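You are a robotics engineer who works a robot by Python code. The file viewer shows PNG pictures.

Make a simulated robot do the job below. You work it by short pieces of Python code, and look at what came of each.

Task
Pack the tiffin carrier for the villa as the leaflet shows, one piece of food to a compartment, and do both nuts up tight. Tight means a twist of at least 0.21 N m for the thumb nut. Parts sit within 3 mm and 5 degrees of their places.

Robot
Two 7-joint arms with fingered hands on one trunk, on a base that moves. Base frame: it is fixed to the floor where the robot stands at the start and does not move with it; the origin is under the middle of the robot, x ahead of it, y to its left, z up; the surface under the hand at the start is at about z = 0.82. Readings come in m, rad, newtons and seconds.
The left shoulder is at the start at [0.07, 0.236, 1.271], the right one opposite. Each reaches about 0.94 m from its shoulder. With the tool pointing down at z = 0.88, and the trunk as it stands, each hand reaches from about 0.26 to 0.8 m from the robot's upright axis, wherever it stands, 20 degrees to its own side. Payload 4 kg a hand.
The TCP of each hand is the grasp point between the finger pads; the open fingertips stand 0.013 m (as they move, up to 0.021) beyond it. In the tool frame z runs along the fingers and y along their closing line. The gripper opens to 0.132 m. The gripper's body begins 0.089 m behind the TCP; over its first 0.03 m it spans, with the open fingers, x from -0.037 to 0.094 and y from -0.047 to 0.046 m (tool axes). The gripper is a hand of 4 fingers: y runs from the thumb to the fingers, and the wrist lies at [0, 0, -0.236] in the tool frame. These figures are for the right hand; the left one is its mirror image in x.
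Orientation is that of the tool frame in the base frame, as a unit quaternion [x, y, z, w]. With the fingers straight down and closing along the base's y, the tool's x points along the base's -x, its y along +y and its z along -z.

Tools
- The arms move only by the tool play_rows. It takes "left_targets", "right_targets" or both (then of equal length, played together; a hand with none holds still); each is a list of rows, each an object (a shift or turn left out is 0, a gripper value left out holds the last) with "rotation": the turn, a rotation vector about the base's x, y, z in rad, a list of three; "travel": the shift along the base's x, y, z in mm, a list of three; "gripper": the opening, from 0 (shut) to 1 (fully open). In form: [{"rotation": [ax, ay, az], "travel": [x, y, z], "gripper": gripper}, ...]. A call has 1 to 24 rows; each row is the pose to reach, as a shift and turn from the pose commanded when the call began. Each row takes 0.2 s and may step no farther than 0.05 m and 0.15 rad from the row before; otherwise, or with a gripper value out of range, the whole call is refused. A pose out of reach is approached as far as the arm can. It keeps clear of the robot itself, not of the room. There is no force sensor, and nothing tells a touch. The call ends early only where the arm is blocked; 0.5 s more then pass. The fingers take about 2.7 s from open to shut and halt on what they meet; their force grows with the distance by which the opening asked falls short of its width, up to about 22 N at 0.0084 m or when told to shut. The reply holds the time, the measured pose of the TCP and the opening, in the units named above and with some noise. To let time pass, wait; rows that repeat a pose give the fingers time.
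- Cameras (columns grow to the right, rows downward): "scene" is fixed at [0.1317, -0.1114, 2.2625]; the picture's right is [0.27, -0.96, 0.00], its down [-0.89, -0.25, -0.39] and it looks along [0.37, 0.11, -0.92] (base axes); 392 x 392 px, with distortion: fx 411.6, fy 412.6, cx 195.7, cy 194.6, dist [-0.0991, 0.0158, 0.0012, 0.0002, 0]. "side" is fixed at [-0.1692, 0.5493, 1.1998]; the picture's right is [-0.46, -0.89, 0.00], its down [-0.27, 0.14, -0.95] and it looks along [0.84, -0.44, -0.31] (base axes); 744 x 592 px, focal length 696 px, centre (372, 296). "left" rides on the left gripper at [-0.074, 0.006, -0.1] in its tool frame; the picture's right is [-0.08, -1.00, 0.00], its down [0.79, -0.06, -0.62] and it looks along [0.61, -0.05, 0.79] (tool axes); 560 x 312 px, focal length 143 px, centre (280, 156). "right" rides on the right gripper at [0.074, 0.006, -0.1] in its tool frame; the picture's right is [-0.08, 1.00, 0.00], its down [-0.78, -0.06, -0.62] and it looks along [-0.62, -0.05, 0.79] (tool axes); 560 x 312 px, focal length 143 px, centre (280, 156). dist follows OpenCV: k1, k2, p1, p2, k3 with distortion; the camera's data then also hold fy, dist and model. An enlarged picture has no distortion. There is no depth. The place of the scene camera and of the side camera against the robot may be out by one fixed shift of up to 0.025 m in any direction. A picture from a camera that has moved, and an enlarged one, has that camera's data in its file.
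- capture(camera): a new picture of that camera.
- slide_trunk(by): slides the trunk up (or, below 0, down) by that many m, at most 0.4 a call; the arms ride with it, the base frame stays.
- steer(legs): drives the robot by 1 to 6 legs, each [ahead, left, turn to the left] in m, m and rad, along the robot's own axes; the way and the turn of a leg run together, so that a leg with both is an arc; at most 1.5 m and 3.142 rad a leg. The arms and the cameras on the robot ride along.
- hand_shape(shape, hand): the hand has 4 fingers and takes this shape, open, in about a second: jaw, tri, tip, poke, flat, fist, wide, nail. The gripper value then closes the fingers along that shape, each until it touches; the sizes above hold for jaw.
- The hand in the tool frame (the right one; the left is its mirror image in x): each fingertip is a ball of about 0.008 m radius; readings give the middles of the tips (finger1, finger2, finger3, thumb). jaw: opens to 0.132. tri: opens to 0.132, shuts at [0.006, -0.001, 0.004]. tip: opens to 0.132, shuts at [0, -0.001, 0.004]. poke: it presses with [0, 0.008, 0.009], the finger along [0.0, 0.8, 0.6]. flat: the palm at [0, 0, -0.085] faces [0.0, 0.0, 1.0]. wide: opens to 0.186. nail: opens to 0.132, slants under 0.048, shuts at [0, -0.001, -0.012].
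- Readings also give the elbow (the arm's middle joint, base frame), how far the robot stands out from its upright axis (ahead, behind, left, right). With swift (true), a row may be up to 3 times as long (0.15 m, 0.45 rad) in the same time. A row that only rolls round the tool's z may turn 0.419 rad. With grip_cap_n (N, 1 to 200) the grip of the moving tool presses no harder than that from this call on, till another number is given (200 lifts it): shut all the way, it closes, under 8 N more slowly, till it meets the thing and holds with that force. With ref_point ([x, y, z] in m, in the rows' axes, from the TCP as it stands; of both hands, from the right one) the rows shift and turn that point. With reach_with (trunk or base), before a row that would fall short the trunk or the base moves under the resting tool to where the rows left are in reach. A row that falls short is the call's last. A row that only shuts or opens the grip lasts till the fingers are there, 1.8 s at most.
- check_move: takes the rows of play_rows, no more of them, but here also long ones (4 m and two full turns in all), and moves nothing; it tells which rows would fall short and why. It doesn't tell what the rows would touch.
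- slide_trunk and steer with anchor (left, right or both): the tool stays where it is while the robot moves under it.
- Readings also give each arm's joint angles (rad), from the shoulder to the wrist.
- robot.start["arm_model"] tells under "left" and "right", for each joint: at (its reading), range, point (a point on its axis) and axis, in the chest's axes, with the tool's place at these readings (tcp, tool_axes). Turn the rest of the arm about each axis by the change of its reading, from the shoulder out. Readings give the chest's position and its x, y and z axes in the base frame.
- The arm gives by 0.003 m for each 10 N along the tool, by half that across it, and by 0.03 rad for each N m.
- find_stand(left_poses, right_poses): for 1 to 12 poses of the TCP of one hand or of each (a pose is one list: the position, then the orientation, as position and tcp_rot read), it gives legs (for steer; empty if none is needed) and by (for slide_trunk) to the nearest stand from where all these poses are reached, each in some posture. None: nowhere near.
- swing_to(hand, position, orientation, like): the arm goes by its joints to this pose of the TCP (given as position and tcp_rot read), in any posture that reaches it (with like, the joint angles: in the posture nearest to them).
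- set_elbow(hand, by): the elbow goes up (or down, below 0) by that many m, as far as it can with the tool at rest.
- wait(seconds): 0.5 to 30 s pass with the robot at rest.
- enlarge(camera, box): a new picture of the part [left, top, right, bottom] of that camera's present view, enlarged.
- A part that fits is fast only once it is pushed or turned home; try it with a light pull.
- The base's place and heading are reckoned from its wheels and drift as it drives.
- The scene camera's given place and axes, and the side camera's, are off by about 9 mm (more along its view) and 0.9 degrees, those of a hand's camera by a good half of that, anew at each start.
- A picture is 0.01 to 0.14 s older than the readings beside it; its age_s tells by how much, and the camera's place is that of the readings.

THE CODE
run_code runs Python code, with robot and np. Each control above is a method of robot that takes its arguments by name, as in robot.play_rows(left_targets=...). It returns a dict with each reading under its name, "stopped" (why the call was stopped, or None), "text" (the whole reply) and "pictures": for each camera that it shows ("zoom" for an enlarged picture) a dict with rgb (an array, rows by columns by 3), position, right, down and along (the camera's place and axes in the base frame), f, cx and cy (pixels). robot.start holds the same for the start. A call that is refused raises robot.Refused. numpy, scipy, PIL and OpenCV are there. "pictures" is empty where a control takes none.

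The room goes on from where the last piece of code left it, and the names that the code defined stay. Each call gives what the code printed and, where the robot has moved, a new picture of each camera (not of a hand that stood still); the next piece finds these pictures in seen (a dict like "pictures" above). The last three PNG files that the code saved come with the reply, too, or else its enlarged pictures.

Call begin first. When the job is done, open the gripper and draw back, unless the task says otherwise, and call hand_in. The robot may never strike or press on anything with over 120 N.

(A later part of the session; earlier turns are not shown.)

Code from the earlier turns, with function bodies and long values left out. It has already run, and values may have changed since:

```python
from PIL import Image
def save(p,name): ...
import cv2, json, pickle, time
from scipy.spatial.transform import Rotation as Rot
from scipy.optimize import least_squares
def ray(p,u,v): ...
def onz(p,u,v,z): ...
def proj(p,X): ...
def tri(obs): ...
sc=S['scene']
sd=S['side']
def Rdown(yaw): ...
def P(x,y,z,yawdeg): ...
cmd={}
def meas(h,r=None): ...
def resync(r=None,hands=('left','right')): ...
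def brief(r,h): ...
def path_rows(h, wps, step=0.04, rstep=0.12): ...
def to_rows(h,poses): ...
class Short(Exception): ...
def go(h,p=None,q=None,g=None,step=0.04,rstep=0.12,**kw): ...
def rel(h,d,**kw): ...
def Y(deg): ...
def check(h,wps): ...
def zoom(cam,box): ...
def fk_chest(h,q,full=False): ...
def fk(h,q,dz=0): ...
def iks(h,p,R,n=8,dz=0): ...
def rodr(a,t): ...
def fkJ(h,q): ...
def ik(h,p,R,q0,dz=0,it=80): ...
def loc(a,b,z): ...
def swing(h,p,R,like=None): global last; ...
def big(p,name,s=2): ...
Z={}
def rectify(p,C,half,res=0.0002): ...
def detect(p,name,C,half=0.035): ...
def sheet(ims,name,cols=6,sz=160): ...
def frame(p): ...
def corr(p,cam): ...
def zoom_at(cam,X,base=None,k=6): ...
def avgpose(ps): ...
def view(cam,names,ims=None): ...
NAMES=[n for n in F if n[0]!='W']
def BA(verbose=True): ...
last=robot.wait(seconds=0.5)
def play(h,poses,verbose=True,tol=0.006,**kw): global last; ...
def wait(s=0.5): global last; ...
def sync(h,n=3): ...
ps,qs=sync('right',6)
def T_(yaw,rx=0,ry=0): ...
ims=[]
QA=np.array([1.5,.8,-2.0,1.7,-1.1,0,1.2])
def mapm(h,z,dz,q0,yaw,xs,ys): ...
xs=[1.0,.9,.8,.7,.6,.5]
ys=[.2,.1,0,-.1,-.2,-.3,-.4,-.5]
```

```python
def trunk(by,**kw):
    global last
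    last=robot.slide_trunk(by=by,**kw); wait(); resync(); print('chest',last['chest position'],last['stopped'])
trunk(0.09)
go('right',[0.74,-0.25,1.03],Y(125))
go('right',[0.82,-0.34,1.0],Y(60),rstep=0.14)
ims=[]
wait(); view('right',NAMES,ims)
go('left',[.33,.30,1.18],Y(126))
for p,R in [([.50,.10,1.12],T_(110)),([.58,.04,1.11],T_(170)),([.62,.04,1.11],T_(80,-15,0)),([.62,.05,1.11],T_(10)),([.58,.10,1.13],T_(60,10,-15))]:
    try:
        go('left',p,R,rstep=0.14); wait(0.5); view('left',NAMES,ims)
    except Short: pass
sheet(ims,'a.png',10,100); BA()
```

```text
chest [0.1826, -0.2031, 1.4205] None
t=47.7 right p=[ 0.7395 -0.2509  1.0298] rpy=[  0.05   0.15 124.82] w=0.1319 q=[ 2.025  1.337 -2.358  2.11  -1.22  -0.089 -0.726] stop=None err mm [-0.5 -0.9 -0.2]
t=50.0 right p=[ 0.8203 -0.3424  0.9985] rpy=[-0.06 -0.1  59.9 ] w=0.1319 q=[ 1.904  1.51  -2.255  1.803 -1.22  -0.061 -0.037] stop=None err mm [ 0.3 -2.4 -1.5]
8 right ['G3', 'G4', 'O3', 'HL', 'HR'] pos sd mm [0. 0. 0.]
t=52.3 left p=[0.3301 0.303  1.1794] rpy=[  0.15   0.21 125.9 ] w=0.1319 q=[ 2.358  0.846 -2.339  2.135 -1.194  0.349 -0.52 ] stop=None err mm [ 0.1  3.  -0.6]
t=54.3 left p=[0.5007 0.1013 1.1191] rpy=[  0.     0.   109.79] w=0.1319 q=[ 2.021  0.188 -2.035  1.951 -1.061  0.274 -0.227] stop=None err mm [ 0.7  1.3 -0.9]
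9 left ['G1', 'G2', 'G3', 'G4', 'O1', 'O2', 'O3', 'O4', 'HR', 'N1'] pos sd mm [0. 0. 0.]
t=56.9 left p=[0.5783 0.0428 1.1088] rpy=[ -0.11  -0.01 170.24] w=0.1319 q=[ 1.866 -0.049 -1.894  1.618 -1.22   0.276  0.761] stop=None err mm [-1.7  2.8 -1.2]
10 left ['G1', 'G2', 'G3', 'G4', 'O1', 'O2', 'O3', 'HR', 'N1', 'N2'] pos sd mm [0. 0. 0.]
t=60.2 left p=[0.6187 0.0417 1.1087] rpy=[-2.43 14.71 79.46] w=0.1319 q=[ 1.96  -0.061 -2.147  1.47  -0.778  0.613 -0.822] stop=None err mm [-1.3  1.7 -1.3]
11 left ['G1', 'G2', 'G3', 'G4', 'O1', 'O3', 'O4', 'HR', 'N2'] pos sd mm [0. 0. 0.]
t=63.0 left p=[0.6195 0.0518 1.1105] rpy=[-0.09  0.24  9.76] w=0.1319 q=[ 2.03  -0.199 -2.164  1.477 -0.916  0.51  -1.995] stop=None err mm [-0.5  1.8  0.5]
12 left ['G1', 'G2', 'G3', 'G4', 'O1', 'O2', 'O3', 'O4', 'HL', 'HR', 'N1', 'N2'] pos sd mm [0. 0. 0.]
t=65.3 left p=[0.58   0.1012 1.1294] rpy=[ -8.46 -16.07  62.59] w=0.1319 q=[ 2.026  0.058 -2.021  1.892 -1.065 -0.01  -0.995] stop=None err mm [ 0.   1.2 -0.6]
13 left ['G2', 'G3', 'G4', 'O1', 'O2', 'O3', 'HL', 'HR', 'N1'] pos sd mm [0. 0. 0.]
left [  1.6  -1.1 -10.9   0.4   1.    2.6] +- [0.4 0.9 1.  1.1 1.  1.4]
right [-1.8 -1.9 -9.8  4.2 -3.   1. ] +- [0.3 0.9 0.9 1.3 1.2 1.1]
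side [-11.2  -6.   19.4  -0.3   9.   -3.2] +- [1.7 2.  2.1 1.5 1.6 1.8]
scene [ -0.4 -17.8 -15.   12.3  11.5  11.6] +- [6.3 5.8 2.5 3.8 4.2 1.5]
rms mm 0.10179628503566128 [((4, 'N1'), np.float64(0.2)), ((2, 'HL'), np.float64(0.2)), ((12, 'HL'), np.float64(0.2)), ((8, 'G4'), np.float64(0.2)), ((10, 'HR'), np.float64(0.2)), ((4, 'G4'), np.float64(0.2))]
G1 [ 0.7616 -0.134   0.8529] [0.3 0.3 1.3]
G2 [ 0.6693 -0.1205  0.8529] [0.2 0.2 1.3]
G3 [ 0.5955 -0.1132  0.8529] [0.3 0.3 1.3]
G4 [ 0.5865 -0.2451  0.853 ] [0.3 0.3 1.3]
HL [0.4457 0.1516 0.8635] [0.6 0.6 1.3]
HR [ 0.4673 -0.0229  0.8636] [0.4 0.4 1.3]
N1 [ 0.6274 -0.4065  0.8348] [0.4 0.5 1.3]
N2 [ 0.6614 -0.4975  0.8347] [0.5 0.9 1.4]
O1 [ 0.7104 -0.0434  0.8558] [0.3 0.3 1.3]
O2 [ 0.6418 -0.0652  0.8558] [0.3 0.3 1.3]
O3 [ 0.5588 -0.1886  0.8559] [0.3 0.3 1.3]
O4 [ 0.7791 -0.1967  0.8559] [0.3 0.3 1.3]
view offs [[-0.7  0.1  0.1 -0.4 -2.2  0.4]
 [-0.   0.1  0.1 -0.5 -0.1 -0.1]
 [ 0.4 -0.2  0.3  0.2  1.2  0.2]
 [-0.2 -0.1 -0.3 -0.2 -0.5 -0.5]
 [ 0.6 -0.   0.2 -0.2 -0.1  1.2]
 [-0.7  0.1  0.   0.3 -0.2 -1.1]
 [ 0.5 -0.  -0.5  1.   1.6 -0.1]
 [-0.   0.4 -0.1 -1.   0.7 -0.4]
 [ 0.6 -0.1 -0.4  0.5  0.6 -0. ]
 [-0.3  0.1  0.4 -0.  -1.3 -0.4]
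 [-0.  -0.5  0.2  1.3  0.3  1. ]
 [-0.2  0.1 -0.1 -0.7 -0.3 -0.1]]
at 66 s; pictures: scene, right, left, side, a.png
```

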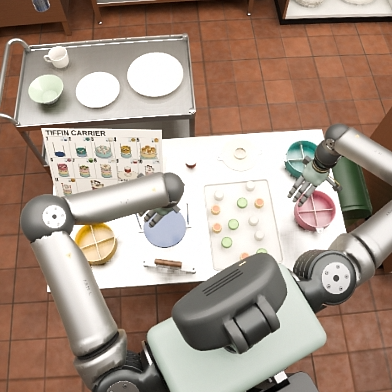

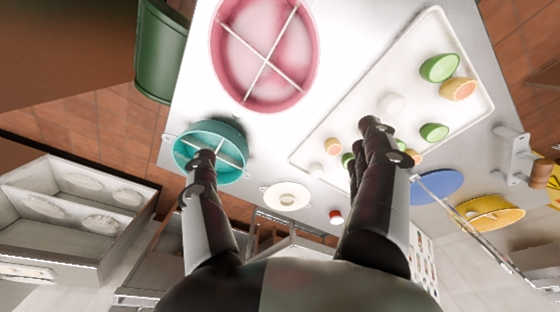

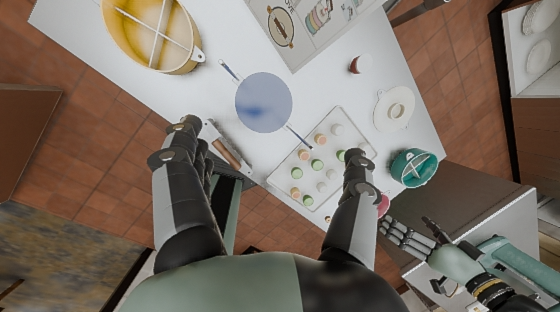

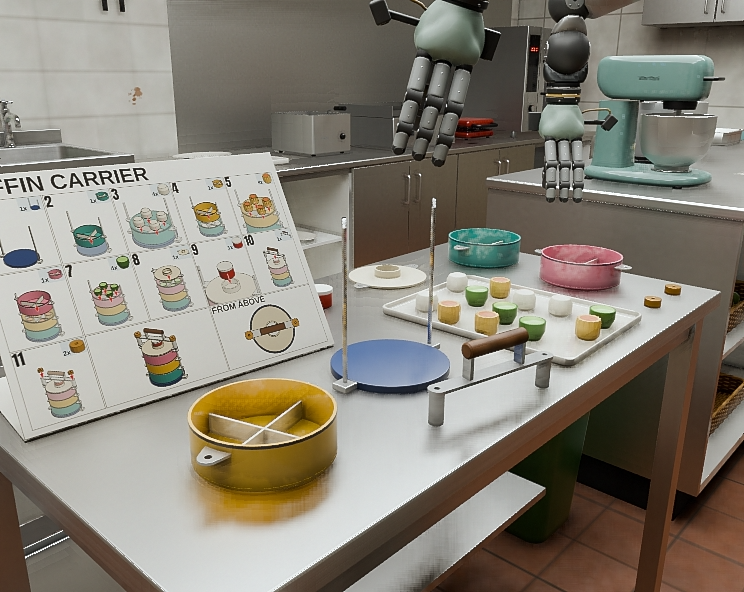

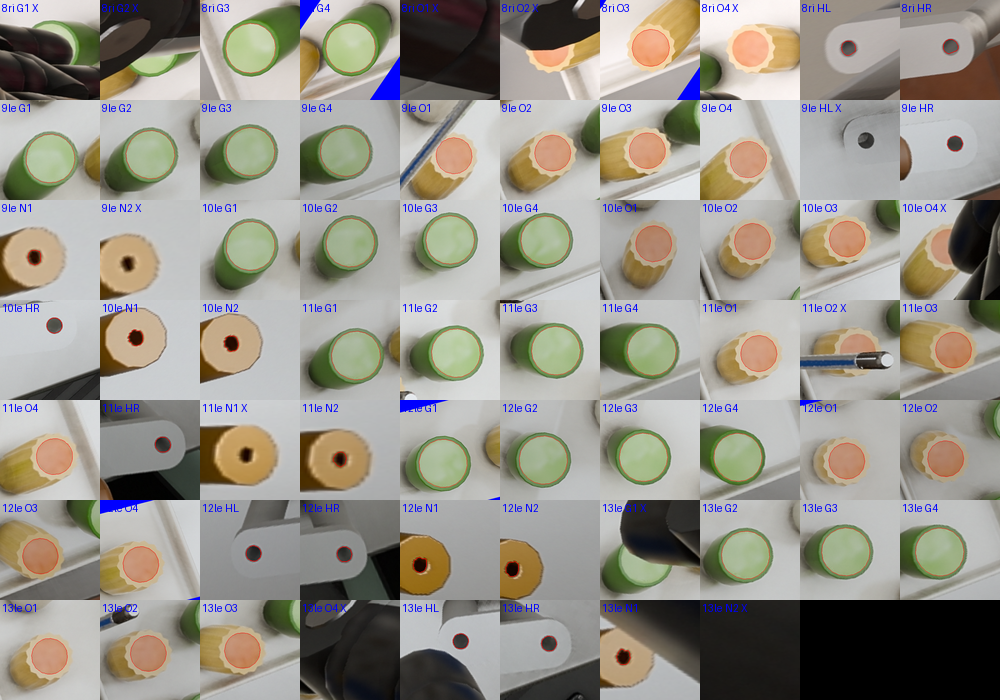

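```python
def pic(cam): return corr(robot.capture(camera=cam)['pictures'][cam],cam)
def zc(cam,X,k=6): return corr(zoom_at(cam,np.array(X,float),None,k),cam)
def mont(items,name,cols=2,cell=None):
    ims=[Image.fromarray(np.asarray(p['rgb'] if isinstance(p,dict) else p).astype('uint8')) for p in items]
    w=max(i.width for i in ims);h=max(i.height for i in ims); rows=(len(ims)+cols-1)//cols
    S_=Image.new('RGB',(w*cols,h*rows))
    for i,I in enumerate(ims): S_.paste(I,(i%cols*w,i//cols*h))
    S_.save(name)
cs=corr(Z['s2'],'scene'); csd=corr(sd,'side')
RL,e1=tri([(cs,41.5,83.5),(csd,344,218)]); RR,e2=tri([(cs,288,59.5),(csd,434,199)]); print(RL,e1,RR,e2,np.linalg.norm(RL-RR))
Z['rl_s']=zc('side',RL);Z['rr_s']=zc('side',RR);Z['rl_l']=zc('left',RL);Z['rr_l']=zc('left',RR)
def mark(p,pts,r=3,col=(255,0,0)):
    im=np.asarray(p['rgb']).astype('uint8').copy()
    for u,v in proj(p,np.array(pts)):
        if abs(u)<5000 and abs(v)<5000: cv2.circle(im,(int(round((u-.5)*16)),int(round((v-.5)*16))),int(r*16),col,1,cv2.LINE_AA,4)
    return im
mont([mark(Z['rl_s'],[RL]),mark(Z['rr_s'],[RR])],'a.png'); mont([mark(Z['rl_l'],[RL]),mark(Z['rr_l'],[RR])],'b.png')
```

```text
[0.5693 0.2064 1.0393] [np.float64(0.00022103592714246563), np.float64(0.00022103592714248221)] [0.6324 0.0425 1.0389] [np.float64(0.00023389493925643636), np.float64(0.00023389493925646488)] 0.17559961203285315
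at 66 s; pictures: a.png, b.png
```

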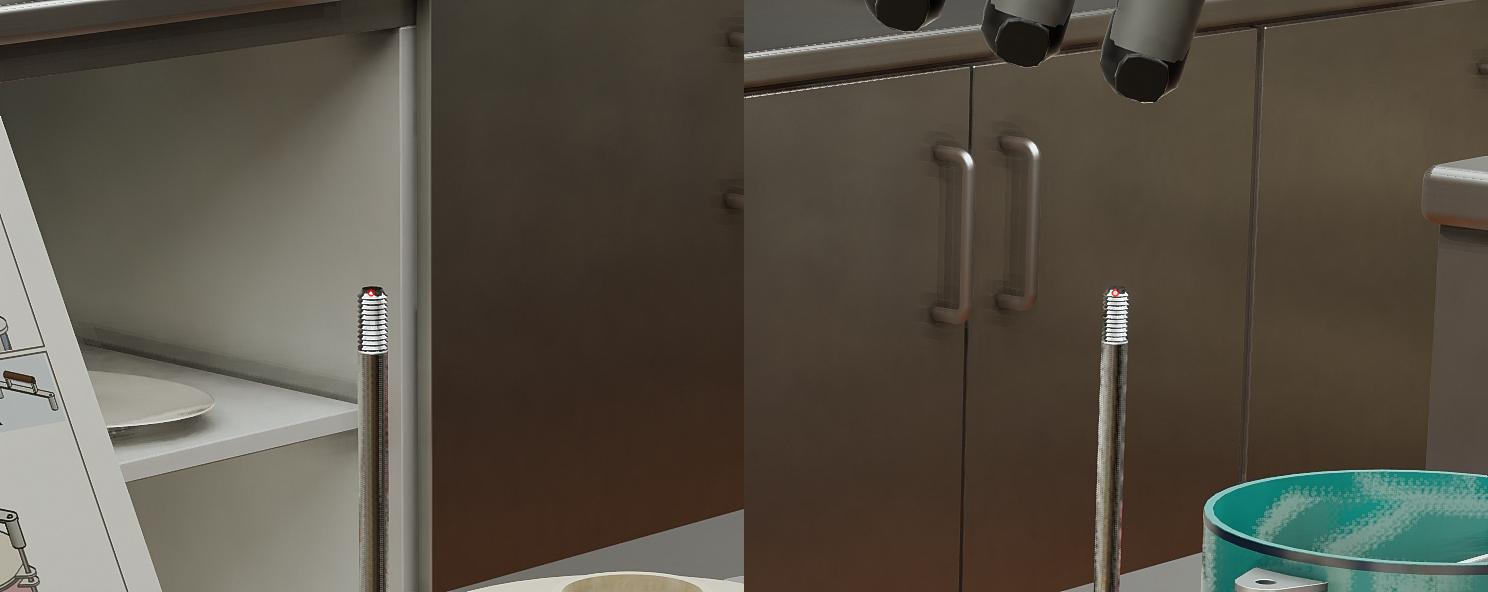

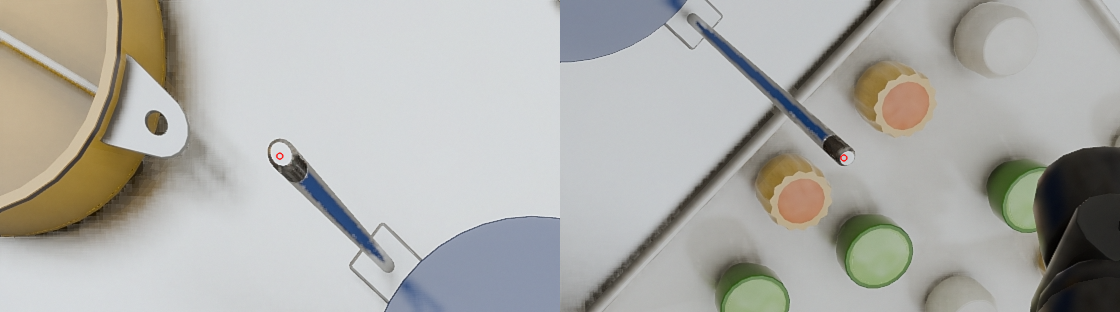

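```python
RL,e1=tri([(Z['rl_s'],373,289),(Z['rl_l'],280,153)]); RR,e2=tri([(Z['rr_s'],371,289),(Z['rr_l'],287,157)]); print(RL,e1,RR,e2,np.linalg.norm(RL-RR))
go('left',[.44,.27,1.12],Y(65))
Z['y_s']=corr(zoom('side',[180,368,350,503])[0],'side')
Z['y_l']=zc('left',[.45,.335,.86],3.5)
save(Z['y_s'],'a.png'); big(Z['y_l'],'b.png')
Z['b_s']=corr(zoom('side',[320,310,460,421])[0],'side'); save(Z['b_s'],'c.png')
```

```text
[0.5695 0.2063 1.04  ] [np.float64(0.0003658706785360501), np.float64(0.00036587067853617594)] [0.6331 0.0425 1.0396] [np.float64(0.00020339152500108056), np.float64(0.00020339152500117695)] 0.17575010326487112
t=67.5 left p=[0.4392 0.2696 1.1196] rpy=[-0.07  0.32 64.84] w=0.1319 q=[ 2.066  0.552 -2.211  1.899 -1.091  0.284 -1.464] stop=None err mm [-0.8 -0.4 -0.4]
at 68 s; pictures: scene, left, side, a.png, b.png, c.png
```

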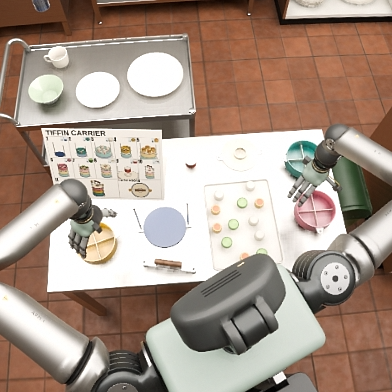

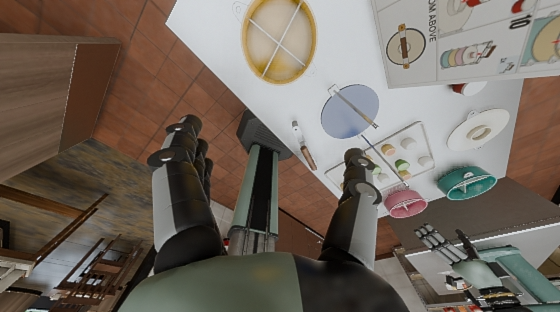

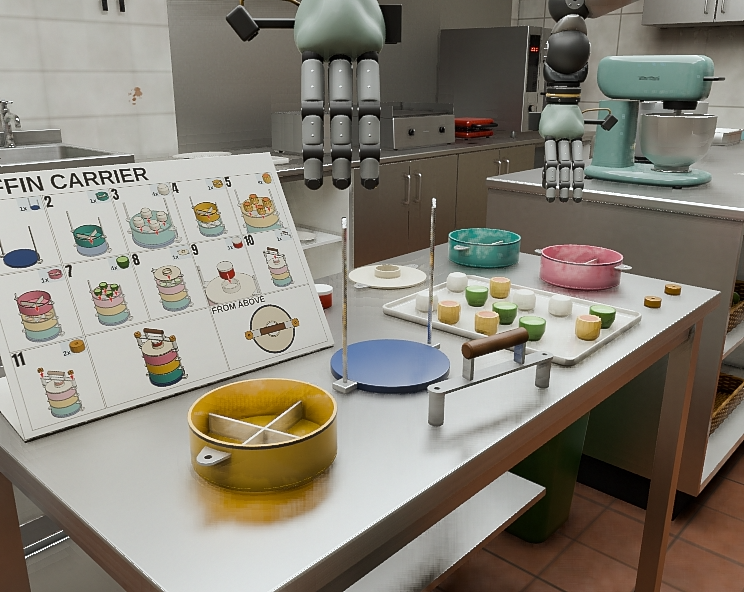

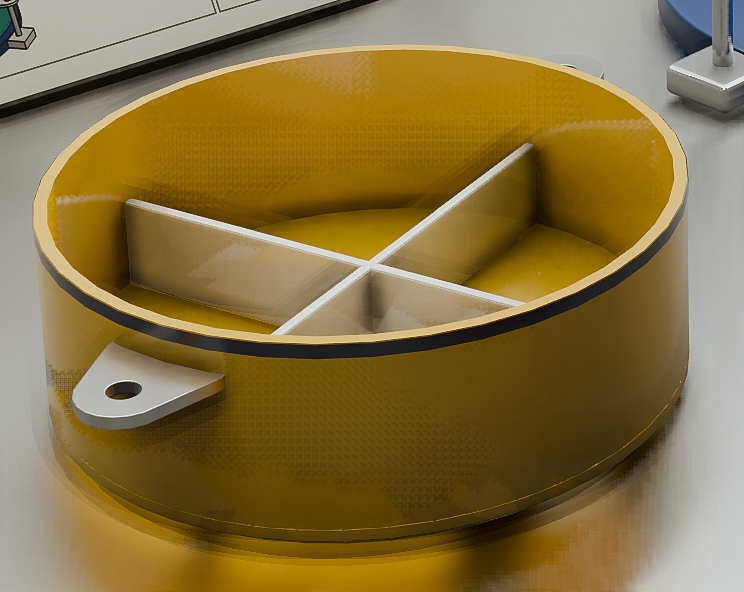

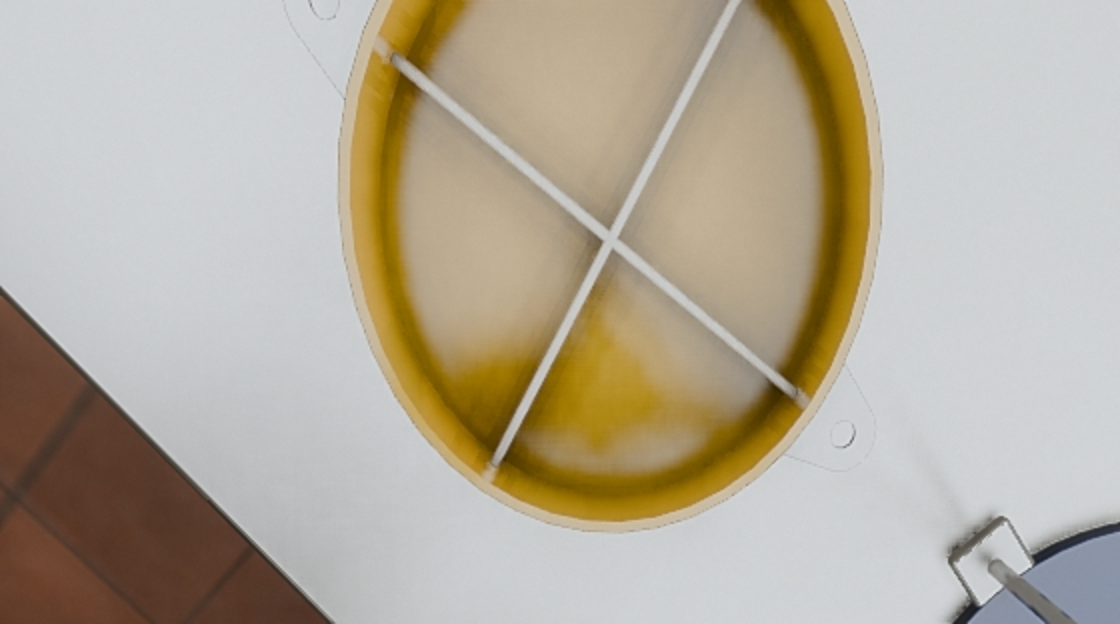

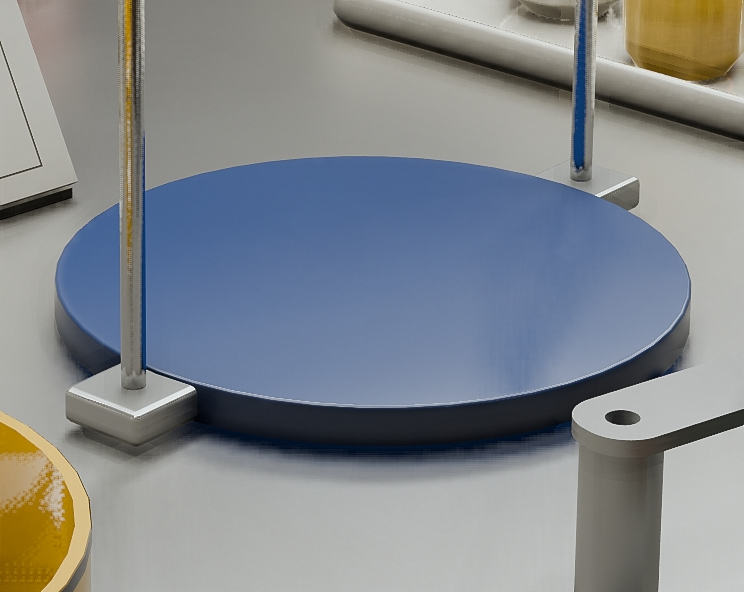

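```python
ys,yl=Z['y_s'],Z['y_l']
cx_,e=tri([(ys,369,264),(yl,611/2,238/2)]); print('cross',cx_,e)
h1,e=tri([(ys,123,389),(yl,324/2,4/2)]); print('hole',h1,e)
h2=onz(yl,843/2,435/2,h1[2]); print(h2,np.linalg.norm(h1-h2),(h1+h2)/2, np.degrees(np.arctan2(*(h2-h1)[1::-1])))
print('hole dia',np.linalg.norm(onz(ys,105,389,h1[2])-onz(ys,141.5,389,h1[2])))
print('div end',tri([(ys,529,145),(yl,797/2,396/2)]))
def circle(C,r,z,n=72): 
    t=np.linspace(0,2*np.pi,n,endpoint=False); return np.c_[C[0]+r*np.cos(t),C[1]+r*np.sin(t),np.full(n,z)]
def fitcirc(obs,x0,fix={}):
    def f(x):
        x=x.copy()
        for k in fix: x[k]=fix[k]
        return np.array([np.linalg.norm(onz(p,u,v,x[2])[:2]-x[:2])-x[3] for p,u,v in obs])
    s=least_squares(f,x0); x=s.x
    for k in fix: x[k]=fix[k]
    return x,np.abs(s.fun).max()
print('rim',fitcirc([(ys,33,210),(ys,688,180),(ys,400,44),(ys,330,344),(yl,338/2,90),(yl,883/2,90),(yl,305,532/2)],np.r_[cx_,.075]))
print('rim in',fitcirc([(ys,47,210),(ys,674,180),(ys,400,50),(ys,330,336),(yl,350/2,90),(yl,870/2,90),(yl,305,521/2)],np.r_[cx_,.075]))
def zat(p,u,v,xy):
    o,d=ray(p,u,v); t=((np.array(xy[:2])-o[:2])@d[:2])/(d[:2]@d[:2]); return o+t*d
print('floor',zat(ys,539,222,onz(ys,529,145,cx_[2])))
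bs=Z['b_s']; print('rodbase',zat(bs,133,384,RL),zat(bs,581,176,RR), tri([(bs,133,384),(Z['rl_l'],388,266)]),tri([(bs,581,176),(Z['rr_l'],133,19)]))
def shape(h,s):
    global last
    last=robot.hand_shape(shape=s,hand=h); return last
def grip(h,g,n=1,**kw):
    r=play(h,[(cmd[h][0],cmd[h][1],g)]*n,verbose=False,**kw); return r
go('left',[.44,.27,1.12],Y(155))
pics=[]
for s,g in [('wide',1),('wide',.78),('tip',.36),('nail',.36),('nail',.2),('jaw',.3)]:
    if last['left_shape']!=s: shape('left',s)
    grip('left',g,2); print(s,g,last['left_grip_width'],last['left_fingertips'])
    pics.append(cv2.resize(np.asarray(zoom('side',[210,0,470,207])[0]['rgb']),(496,395),interpolation=cv2.INTER_AREA))
mont(pics,'a.png',3)
```

```text
cross [0.4704 0.3459 0.8504] [np.float64(0.00033817508252835694), np.float64(0.0003381750825284403)]
hole [0.4187 0.4168 0.8638] [np.float64(0.0010440762293116332), np.float64(0.0010440762293115905)]
[0.5213 0.2737 0.8638] 0.17611144100448264 [0.47   0.3453 0.8638] -54.389638107054196
hole dia 0.007612370866860321
div end (array([0.5121, 0.2877, 0.8498]), [np.float64(0.0008398569523884713), np.float64(0.0008398569523884059)])
rim (array([0.4703, 0.3459, 0.8725, 0.0751]), np.float64(0.000446873256427921))
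rim in (array([0.4702, 0.3459, 0.8725, 0.0718]), np.float64(0.0005385882335378622))
floor [0.5103 0.2872 0.8284]
rodbase [0.5695 0.2062 0.8318] [0.6328 0.042  0.8321] (array([0.5696, 0.2061, 0.8318]), [np.float64(6.45834095113456e-05), np.float64(6.458340951117988e-05)]) (array([0.6329, 0.0422, 0.832 ]), [np.float64(0.0002428550555414687), np.float64(0.00024285505554142185)])
t=70.7 left p=[0.4395 0.2718 1.1193] rpy=[  0.27  -0.17 155.18] w=0.1319 q=[ 1.941  0.609 -2.023  1.873 -1.26   0.22   0.061] stop=None err mm [-0.5  1.8 -0.7]
wide 1 0.1859 [[-0.023, 0.1025, -0.0129], [-0.0004, 0.1016, -0.0136], [0.023, 0.1019, -0.0125], [-0.0001, -0.1015, -0.0157]]
wide 0.78 0.1446 [[-0.0227, 0.0779, 0.0025], [-0.0004, 0.078, 0.0015], [0.0238, 0.0781, 0.0027], [-0.0006, -0.0784, 0.0006]]
tip 0.36 0.0477 [[-0.0236, 0.1016, -0.0121], [0.0002, 0.0305, 0.0052], [0.0235, 0.1016, -0.0119], [0.0001, -0.0339, 0.0028]]
nail 0.36 0.0488 [[-0.0236, 0.1016, -0.0121], [0.0004, 0.0312, -0.0108], [0.0235, 0.1016, -0.0119], [0.0, -0.0334, -0.0108]]
nail 0.2 0.0247 [[-0.0236, 0.1016, -0.0121], [0.0001, 0.0212, -0.0118], [0.0235, 0.1016, -0.0119], [-0.0001, -0.0224, -0.0114]]
jaw 0.3 0.0412 [[-0.0231, 0.0286, 0.0054], [-0.0003, 0.0266, 0.0053], [0.0232, 0.0277, 0.005], [0.0, -0.0293, 0.003]]
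at 86 s; pictures: scene, left, side, a.png
```

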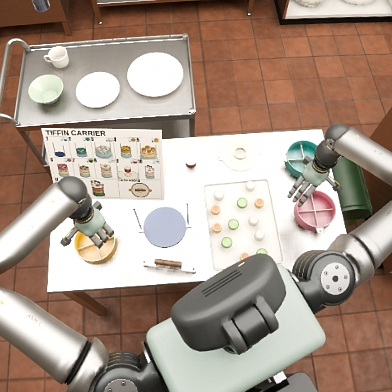

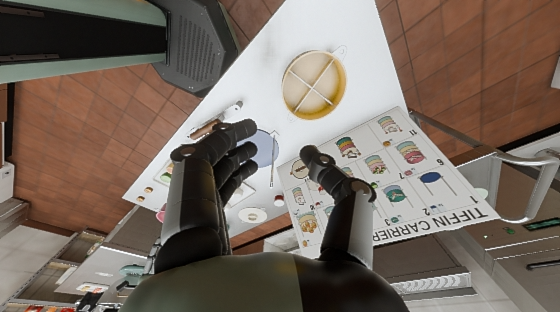

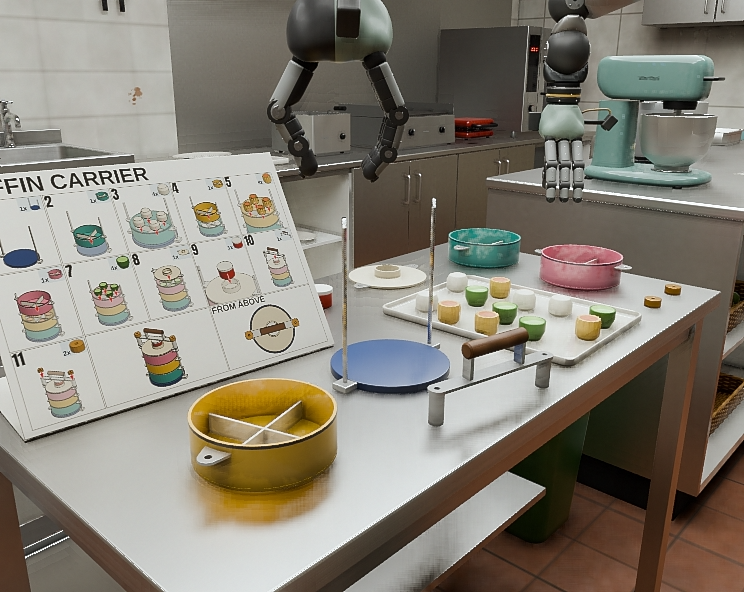

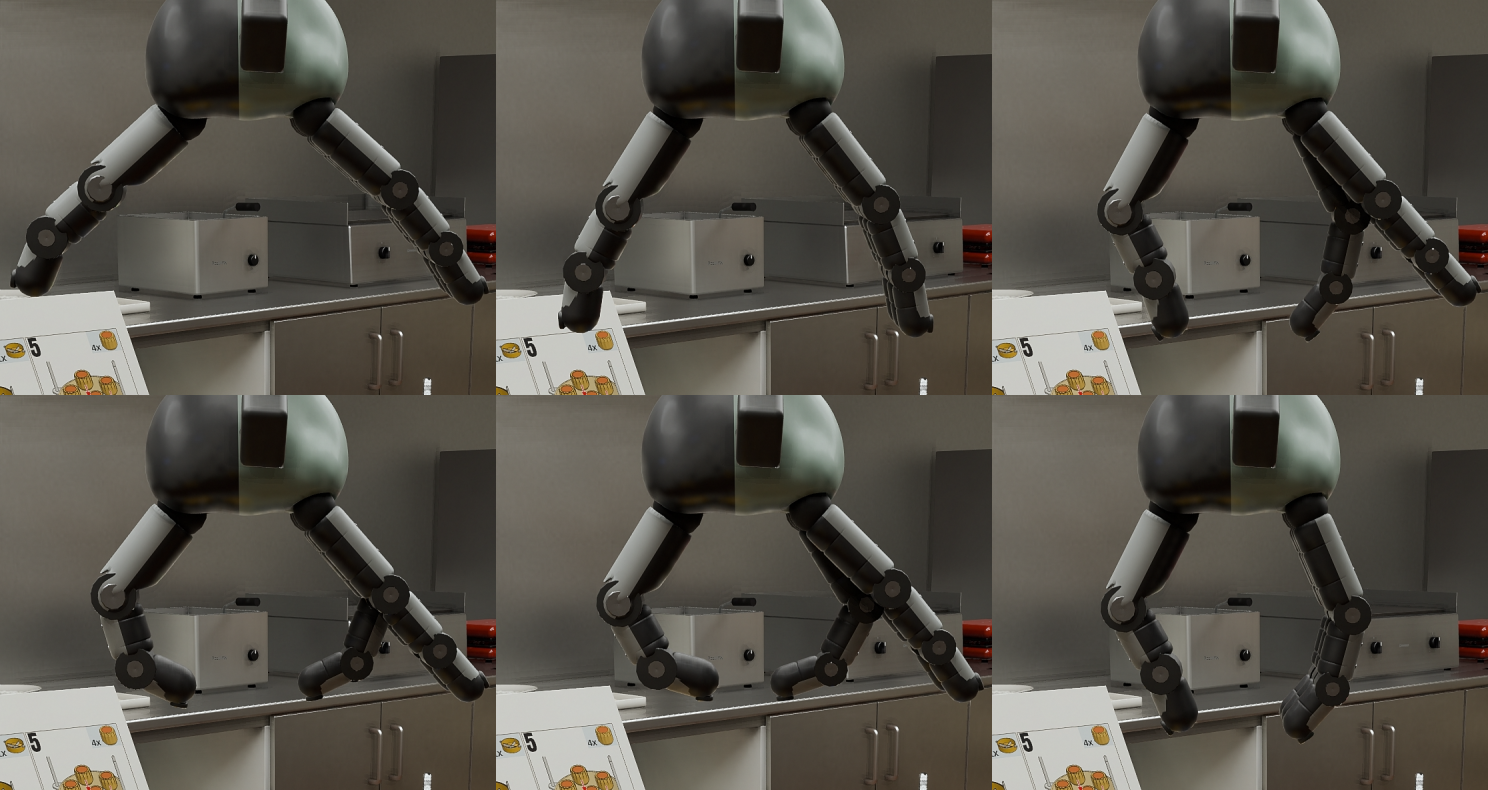

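```python
RL=np.array([0.5695,0.2062,1.0400]); RR=np.array([0.6330,0.0422,1.0398]); CC=(RL+RR)/2; AX=np.degrees(np.arctan2(*(RL-RR)[1::-1])); print(CC,AX)
shape('left','wide'); grip('left',0.92)
go('left',[.42,.46,1.16],Y(90))
shape('right','wide'); grip('right',0.93)
tl=onz(corr(sc,'scene'),304,159,.8725); print(tl, onz(corr(sc,'scene'),316,208,.8725))
go('right',[0.86,-0.30,0.99],Y(70))
go('right',[0.96,-0.32,0.96],Y(70))
def topview(p,C,half,res=None,grid=0.01,circs=(),size=600):
    res=res or 2*half/size
    im,X=rectify(p,np.array(C,float),half,res); im=im.copy(); n=im.shape[0]
    def px(P): return ((C[1]+half-P[1])/res-.5,(C[0]+half-P[0])/res-.5)
    if grid:
        for a in np.arange(np.ceil((C[0]-half)/grid),(C[0]+half)/grid):
            v=int(round(px([a*grid,0])[1])); cv2.line(im,(0,v),(8,v),(255,0,0),1); cv2.putText(im,f'{a*grid*1000:.0f}',(10,v+4),0,.35,(255,0,0),1,cv2.LINE_AA)
        for a in np.arange(np.ceil((C[1]-half)/grid),(C[1]+half)/grid):
            u=int(round(px([0,a*grid])[0])); cv2.line(im,(u,0),(u,8),(255,0,0),1); cv2.putText(im,f'{a*grid*1000:.0f}',(u-12,20),0,.35,(255,0,0),1,cv2.LINE_AA)
    for cc in circs:
        u,v=px(cc[0]); cv2.circle(im,(int(round(u*16)),int(round(v*16))),int(round(cc[1]/res*16)),cc[2] if len(cc)>2 else (255,0,0),1,cv2.LINE_AA,4)
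    return im
def findcirc(p,C,r,search,res=None,cap=None):
    res=res or max(r/60,0.00008) if r<0.02 else (res or 0.0003)
    half=r+search+6*res
    im,X=rectify(p,np.array(C,float),half,res); f=cv2.GaussianBlur(im.astype(np.float32),(0,0),1.2)
    gx=cv2.Sobel(f,cv2.CV_32F,1,0)/8; gy=cv2.Sobel(f,cv2.CV_32F,0,1)/8
    k=np.argmax(gx**2+gy**2,2)[...,None]; gx=np.take_along_axis(gx,k,2)[...,0]; gy=np.take_along_axis(gy,k,2)[...,0]
    m=np.hypot(gx,gy)+1e-6; cap=cap or 3.0; w=np.minimum(m,cap)/cap
    c2=(gx**2-gy**2)/m**2*w; s2=2*gx*gy/m**2*w
    R_=r/res; K=int(R_+4); yy,xx=np.mgrid[-K:K+1,-K:K+1]; d=np.hypot(xx,yy)+1e-6; ring=np.exp(-(d-R_)**2/2); ring/=ring.sum()
    sco=cv2.filter2D(c2,-1,(ring*(xx**2-yy**2)/d**2).astype(np.float32))+cv2.filter2D(s2,-1,(ring*2*xx*yy/d**2).astype(np.float32))
    gm=np.minimum(m,40)/40; sco=sco*(0.3+cv2.filter2D(gm,-1,ring.astype(np.float32)))
    n=im.shape[0]; yy,xx=np.mgrid[:n,:n]; sco[np.hypot(xx-n/2,yy-n/2)>search/res]=-1
    i,j=np.unravel_index(np.argmax(sco),sco.shape)
    return X[i,j].copy(),float(sco[i,j])
p=zc('right',tl,2.2); Z['t_r']=p; big(p,'a.png')
ps=zc('side',tl); save(ps,'b.png')
```

```text
[0.6013 0.1242 1.0399] 111.16616024270695
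t=90.0 left p=[0.4192 0.4634 1.1598] rpy=[-0.    0.16 89.84] w=0.1711 q=[ 2.059  0.602 -2.316  1.33  -1.222  0.494 -1.641] stop=None err mm [-0.8  3.4 -0.2]
[ 0.9957 -0.3297  0.8725] [ 0.8022 -0.4051  0.8725]
t=92.9 right p=[ 0.86   -0.3017  0.9893] rpy=[ 0.23  0.12 69.89] w=0.1738 q=[ 1.838  1.328 -2.239  1.646 -1.157  0.037 -0.183] stop=None err mm [ 0.  -1.7 -0.7]
t=94.1 right p=[ 0.9602 -0.3207  0.9594] rpy=[ 0.09 -0.07 69.8 ] w=0.1738 q=[ 1.573  1.119 -2.124  1.094 -1.065  0.244 -0.447] stop=None err mm [ 0.2 -0.7 -0.6]
at 94 s; pictures: scene, right, left, side, a.png, b.png
```

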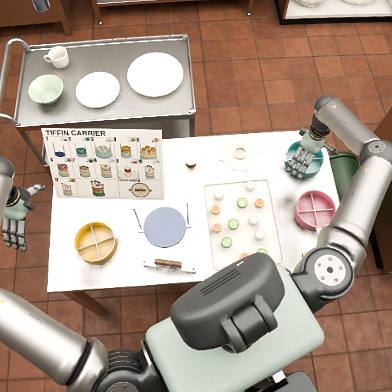

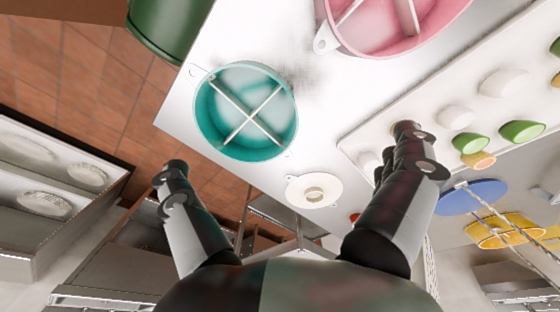

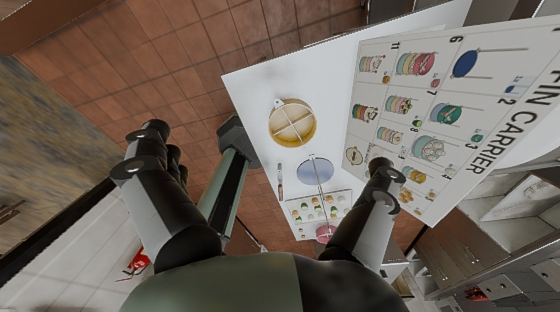

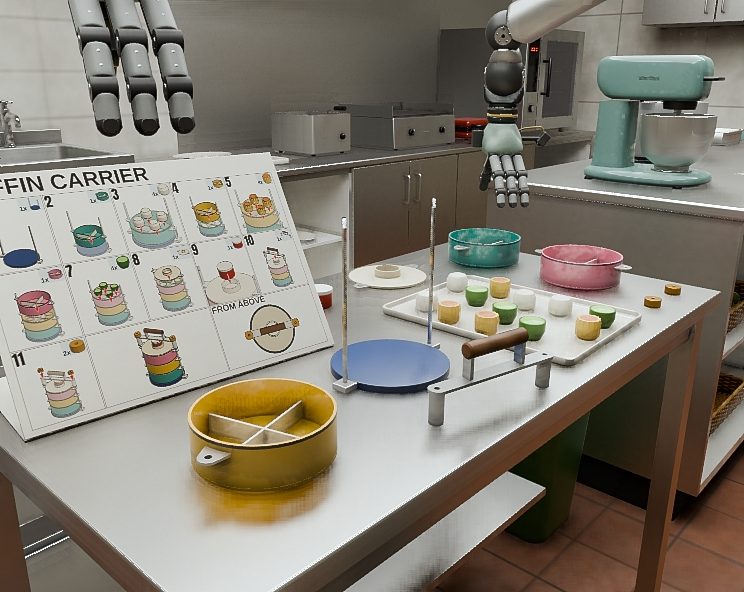

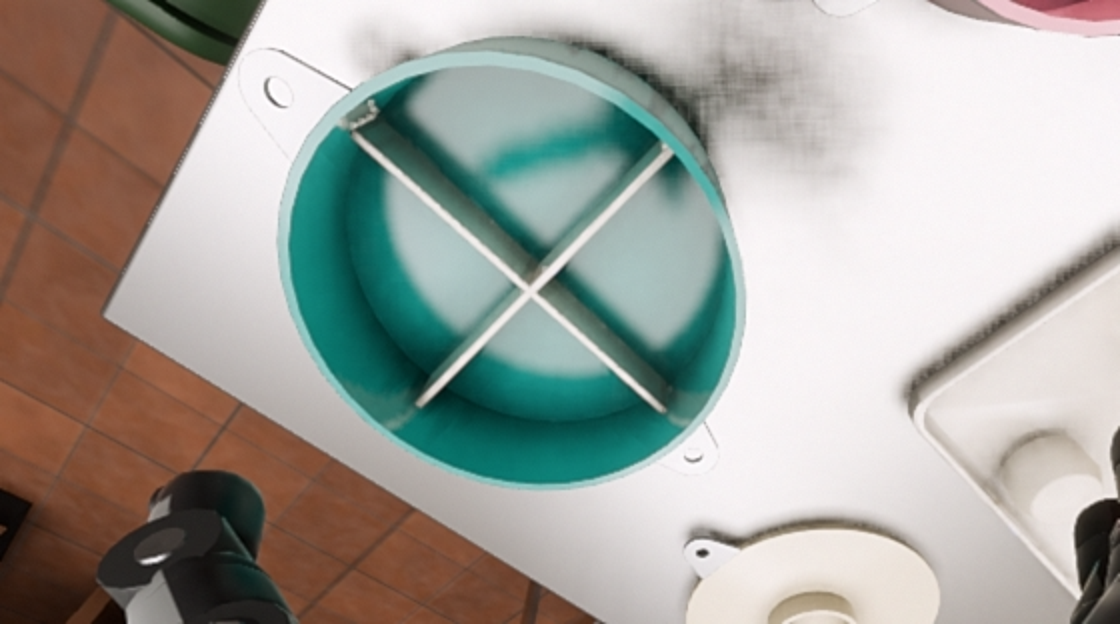

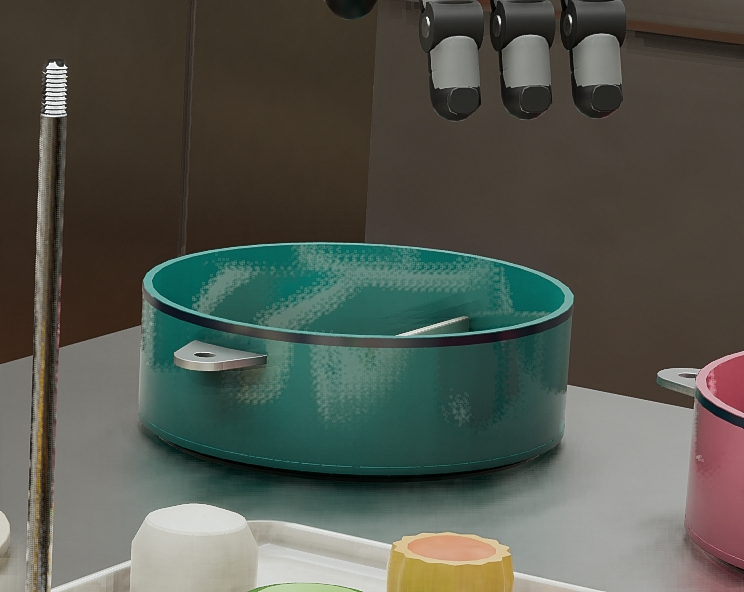

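```python
ZT=0.8235
p=Z['t_r']
a=onz(p,279/2,92/2,.8638); b=onz(p,693/2,456/2,.8638); print(a,b,np.linalg.norm(a-b),(a+b)/2,np.degrees(np.arctan2(*(b-a)[1::-1])), onz(p,265,145,.850), tri([(p,693/2,456/2),(ps,204,355)]))
print(findcirc(p,np.r_[tl[:2],.8725],.0751,.006),findcirc(p,np.r_[tl[:2],.8725],.072,.006))
def tips(h):
    P_,Q_=meas(h); return P_+Q_.apply(np.array(last[h+'_fingertips']))
def marktips(p,h):
    im=np.asarray(p['rgb']).astype('uint8').copy()
    for t in tips(h):
        u,v=proj(p,t)[0]; d=(t-p['position'])@p['along']
        cv2.circle(im,(int(round((u-.5)*16)),int(round((v-.5)*16))),int(p['f']*.008/d*16),(255,0,0),1,cv2.LINE_AA,4)
    return im
pl=zc('side',tips('left')[1],5); pr=zc('side',tips('right')[1])
mont([marktips(pl,'left'),marktips(pr,'right')],'a.png')
```

```text
[ 1.0375 -0.4169  0.8638] [ 0.9822 -0.2487  0.8638] 0.17699772568024302 [ 1.0099 -0.3328  0.8638] 108.21697088608603 [ 1.0099 -0.3334  0.85  ] (array([ 0.982 , -0.249 ,  0.8636]), [np.float64(0.00035000616521738186), np.float64(0.00035000616521744447)])
(array([ 1.001 , -0.3322,  0.8725]), 0.1295766681432724) (array([ 0.9931, -0.3335,  0.8725]), 0.14379869401454926)
at 94 s; pictures: a.png
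```

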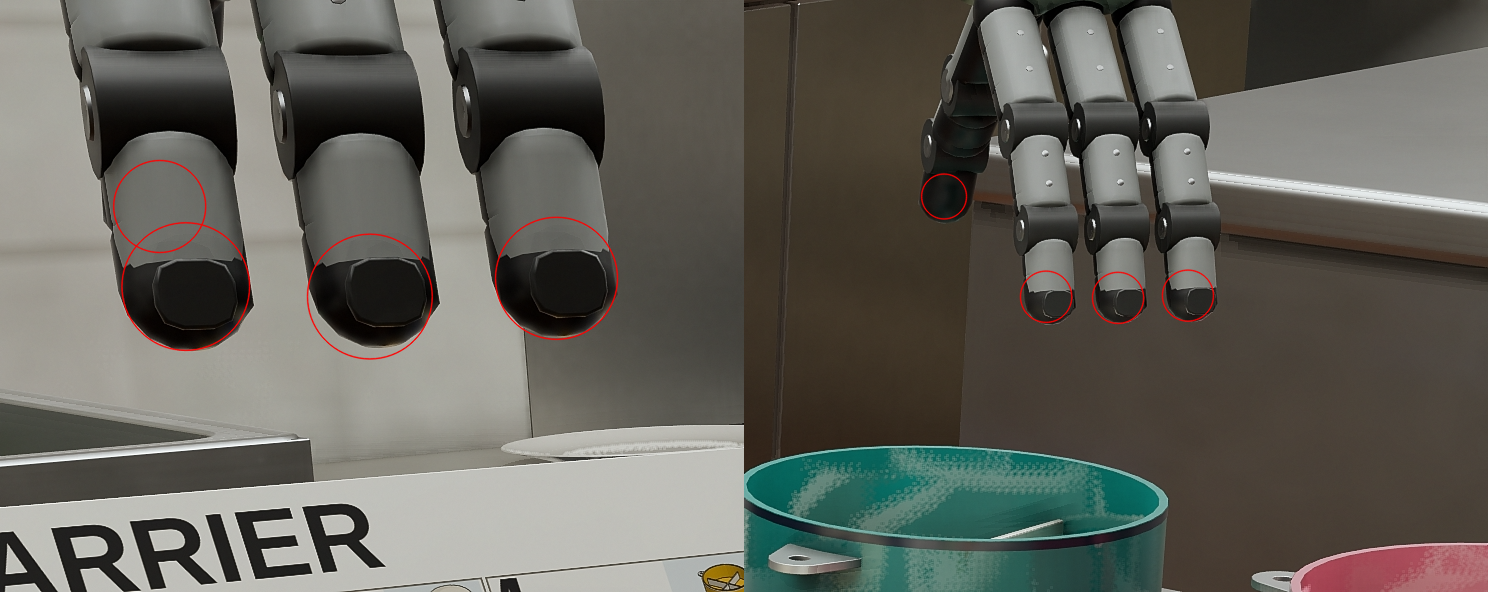

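```python
go('right',[0.98,-0.33,0.99],Y(73.2))
trunk(-0.05)
TC=np.array([1.0099,-0.3331])
print(check('right',[([*TC,.92],Y(73.2)),([*TC,.86],Y(73.2)),([*TC,.95],Y(73.2)),([.85,-.12,1.0],Y(76)),([.78,-.03,1.1],Y(76)),([.601,.124,1.1],Y(76)),([.601,.124,.87],Y(76))]))
def fix(h,p=None,q=None,gain=1.0,**kw):
    # correct the commanded pose by the measured error
    tp,tq=cmd[h]; tp=tp if p is None else np.array(p,float); tq=tq if q is None else q
    mp,mq=meas(h); cp,cq=cmd[h]
    cmd[h]=(cp+gain*(mp-cp), Rot.from_rotvec(gain*(mq*cq.inv()).as_rotvec())*cq)
    return go(h,tp,tq,**kw)
go('right',[*TC,.90],Y(73.2),step=0.03)
fix('right',[*TC,.880],step=0.01)
fix('right',[*TC,.8605],step=0.007,gain=.6)
print(last['right_fingertips'])
save(marktips(zc('side',[*TC,.87]),'right'),'a.png')
```

```text
t=94.8 right p=[ 0.979  -0.3309  0.9887] rpy=[ 0.14 -0.39 72.85] w=0.1738 q=[ 1.632  1.103 -2.142  1.009 -1.129  0.295 -0.574] stop=None err mm [-1.  -0.9 -1.3]
chest [0.1851, -0.2017, 1.3632] None
every row is in reach
right fingertips at the last pose, as now bent (base frame): [[0.502, 0.125, 0.878], [0.507, 0.147, 0.878], [0.513, 0.169, 0.878], [0.693, 0.102, 0.88]]
t=97.8 right p=[ 1.0094 -0.331   0.899 ] rpy=[-0.21  0.3  73.58] w=0.1738 q=[ 1.459  0.918 -2.19   0.672 -1.028  0.48  -0.634] stop=None err mm [-0.5  2.1 -1. ]
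t=99.3 right p=[ 1.0098 -0.334   0.8801] rpy=[ 0.28 -0.2  72.75] w=0.1738 q=[ 1.398  0.89  -2.189  0.609 -0.986  0.522 -0.625] stop=None err mm [-0.1 -0.9  0.1]
t=100.3 right p=[ 1.0083 -0.3339  0.8621] rpy=[ 0.27  0.37 73.49] w=0.1738 q=[ 1.339  0.838 -2.208  0.527 -0.946  0.572 -0.618] stop=None err mm [-1.6 -0.8  1.6]
[[0.0225, 0.0949, -0.008], [-0.0004, 0.0956, -0.0078], [-0.0234, 0.0947, -0.0084], [-0.0002, -0.096, -0.0099]]
Traceback (most recent call last):
  File "code25", line 16, in <module>
    save(marktips(zc('side',[*TC,.87]),'right'),'a.png')
    ~~~~^^^^^^^^^^^^^^^^^^^^^^^^^^^^^^^^^^^^^^^^^^^^^^^^
  File "code1", line 7, in save
    Image.fromarray(np.asarray(p['rgb']).astype('uint8')).save(name)
                               ~^^^^^^^
IndexError: only integers, slices (`:`), ellipsis (`...`), numpy.newaxis (`None`) and integer or boolean arrays are valid indices
at 100 s; pictures: scene, right, left, side, 319_zoom.png
```

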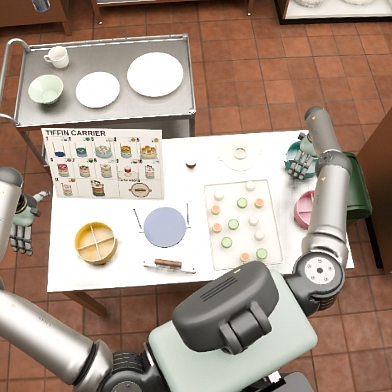

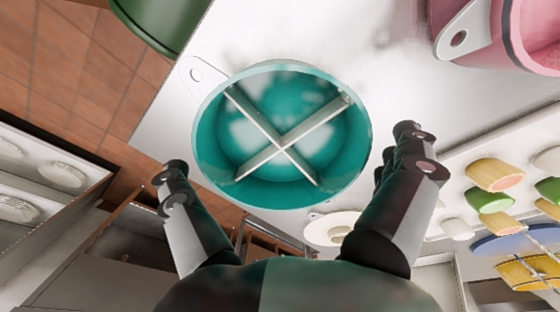

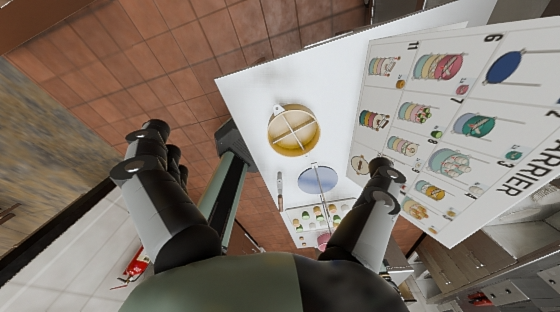

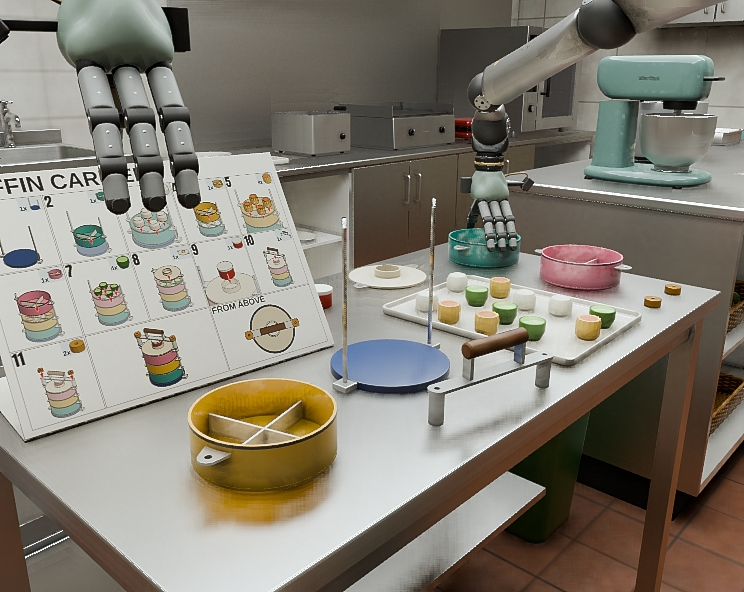

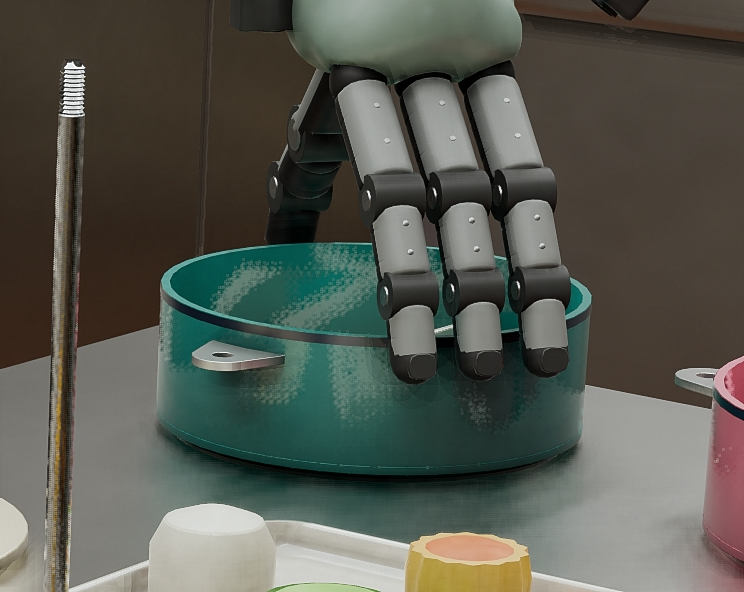

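```python
def save(p,name):
    Image.fromarray(np.asarray(p['rgb'] if isinstance(p,dict) else p).astype('uint8')).save(name)
fix('right',gain=0.7)
grip('right',0.84,1,grip_cap_n=20); print(last['right_grip_width'],last['right_fingertips'])
grip('right',0.70,3); print(last['right_grip_width'],last['right_fingertips'],brief(last,'right'))
a=zc('side',[*TC,.87])
rel('right',[0,0,0.015],step=0.005); print(last['right_fingertips'])
b=zc('side',[*TC,.87]); mont([a,b],'a.png')
```

```text
t=101.2 right p=[ 1.011  -0.3341  0.8613] rpy=[ 0.05 -0.32 73.17] w=0.1738 q=[ 1.332  0.843 -2.197  0.527 -0.935  0.569 -0.614] stop=None err mm [ 1.1 -1.   0.8]
0.1531 [[0.0233, 0.0863, -0.0023], [0.0005, 0.087, -0.0019], [-0.0225, 0.0866, -0.0016], [0.0001, -0.0869, -0.0031]]
0.1479 [[0.023, 0.0801, 0.0016], [0.0003, 0.0829, 0.0011], [-0.0228, 0.0802, 0.0011], [-0.0004, -0.0806, -0.0003]] t=104.2 right p=[ 1.0108 -0.3338  0.8614] rpy=[-0.04 -0.25 73.17] w=0.1479 q=[ 1.332  0.843 -2.197  0.525 -0.935  0.569 -0.614] stop=None
t=105.1 right p=[ 1.0109 -0.3335  0.8755] rpy=[-0.11 -0.34 73.17] w=0.148 q=[ 1.382  0.883 -2.18   0.595 -0.974  0.52  -0.627] stop=None err mm [ 1.  -0.4 -0. ]
[[0.0228, 0.0788, 0.0029], [0.0003, 0.0829, 0.0011], [-0.0228, 0.0802, 0.0011], [-0.0004, -0.0806, -0.0003]]
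at 105 s; pictures: scene, right, side, a.png
```

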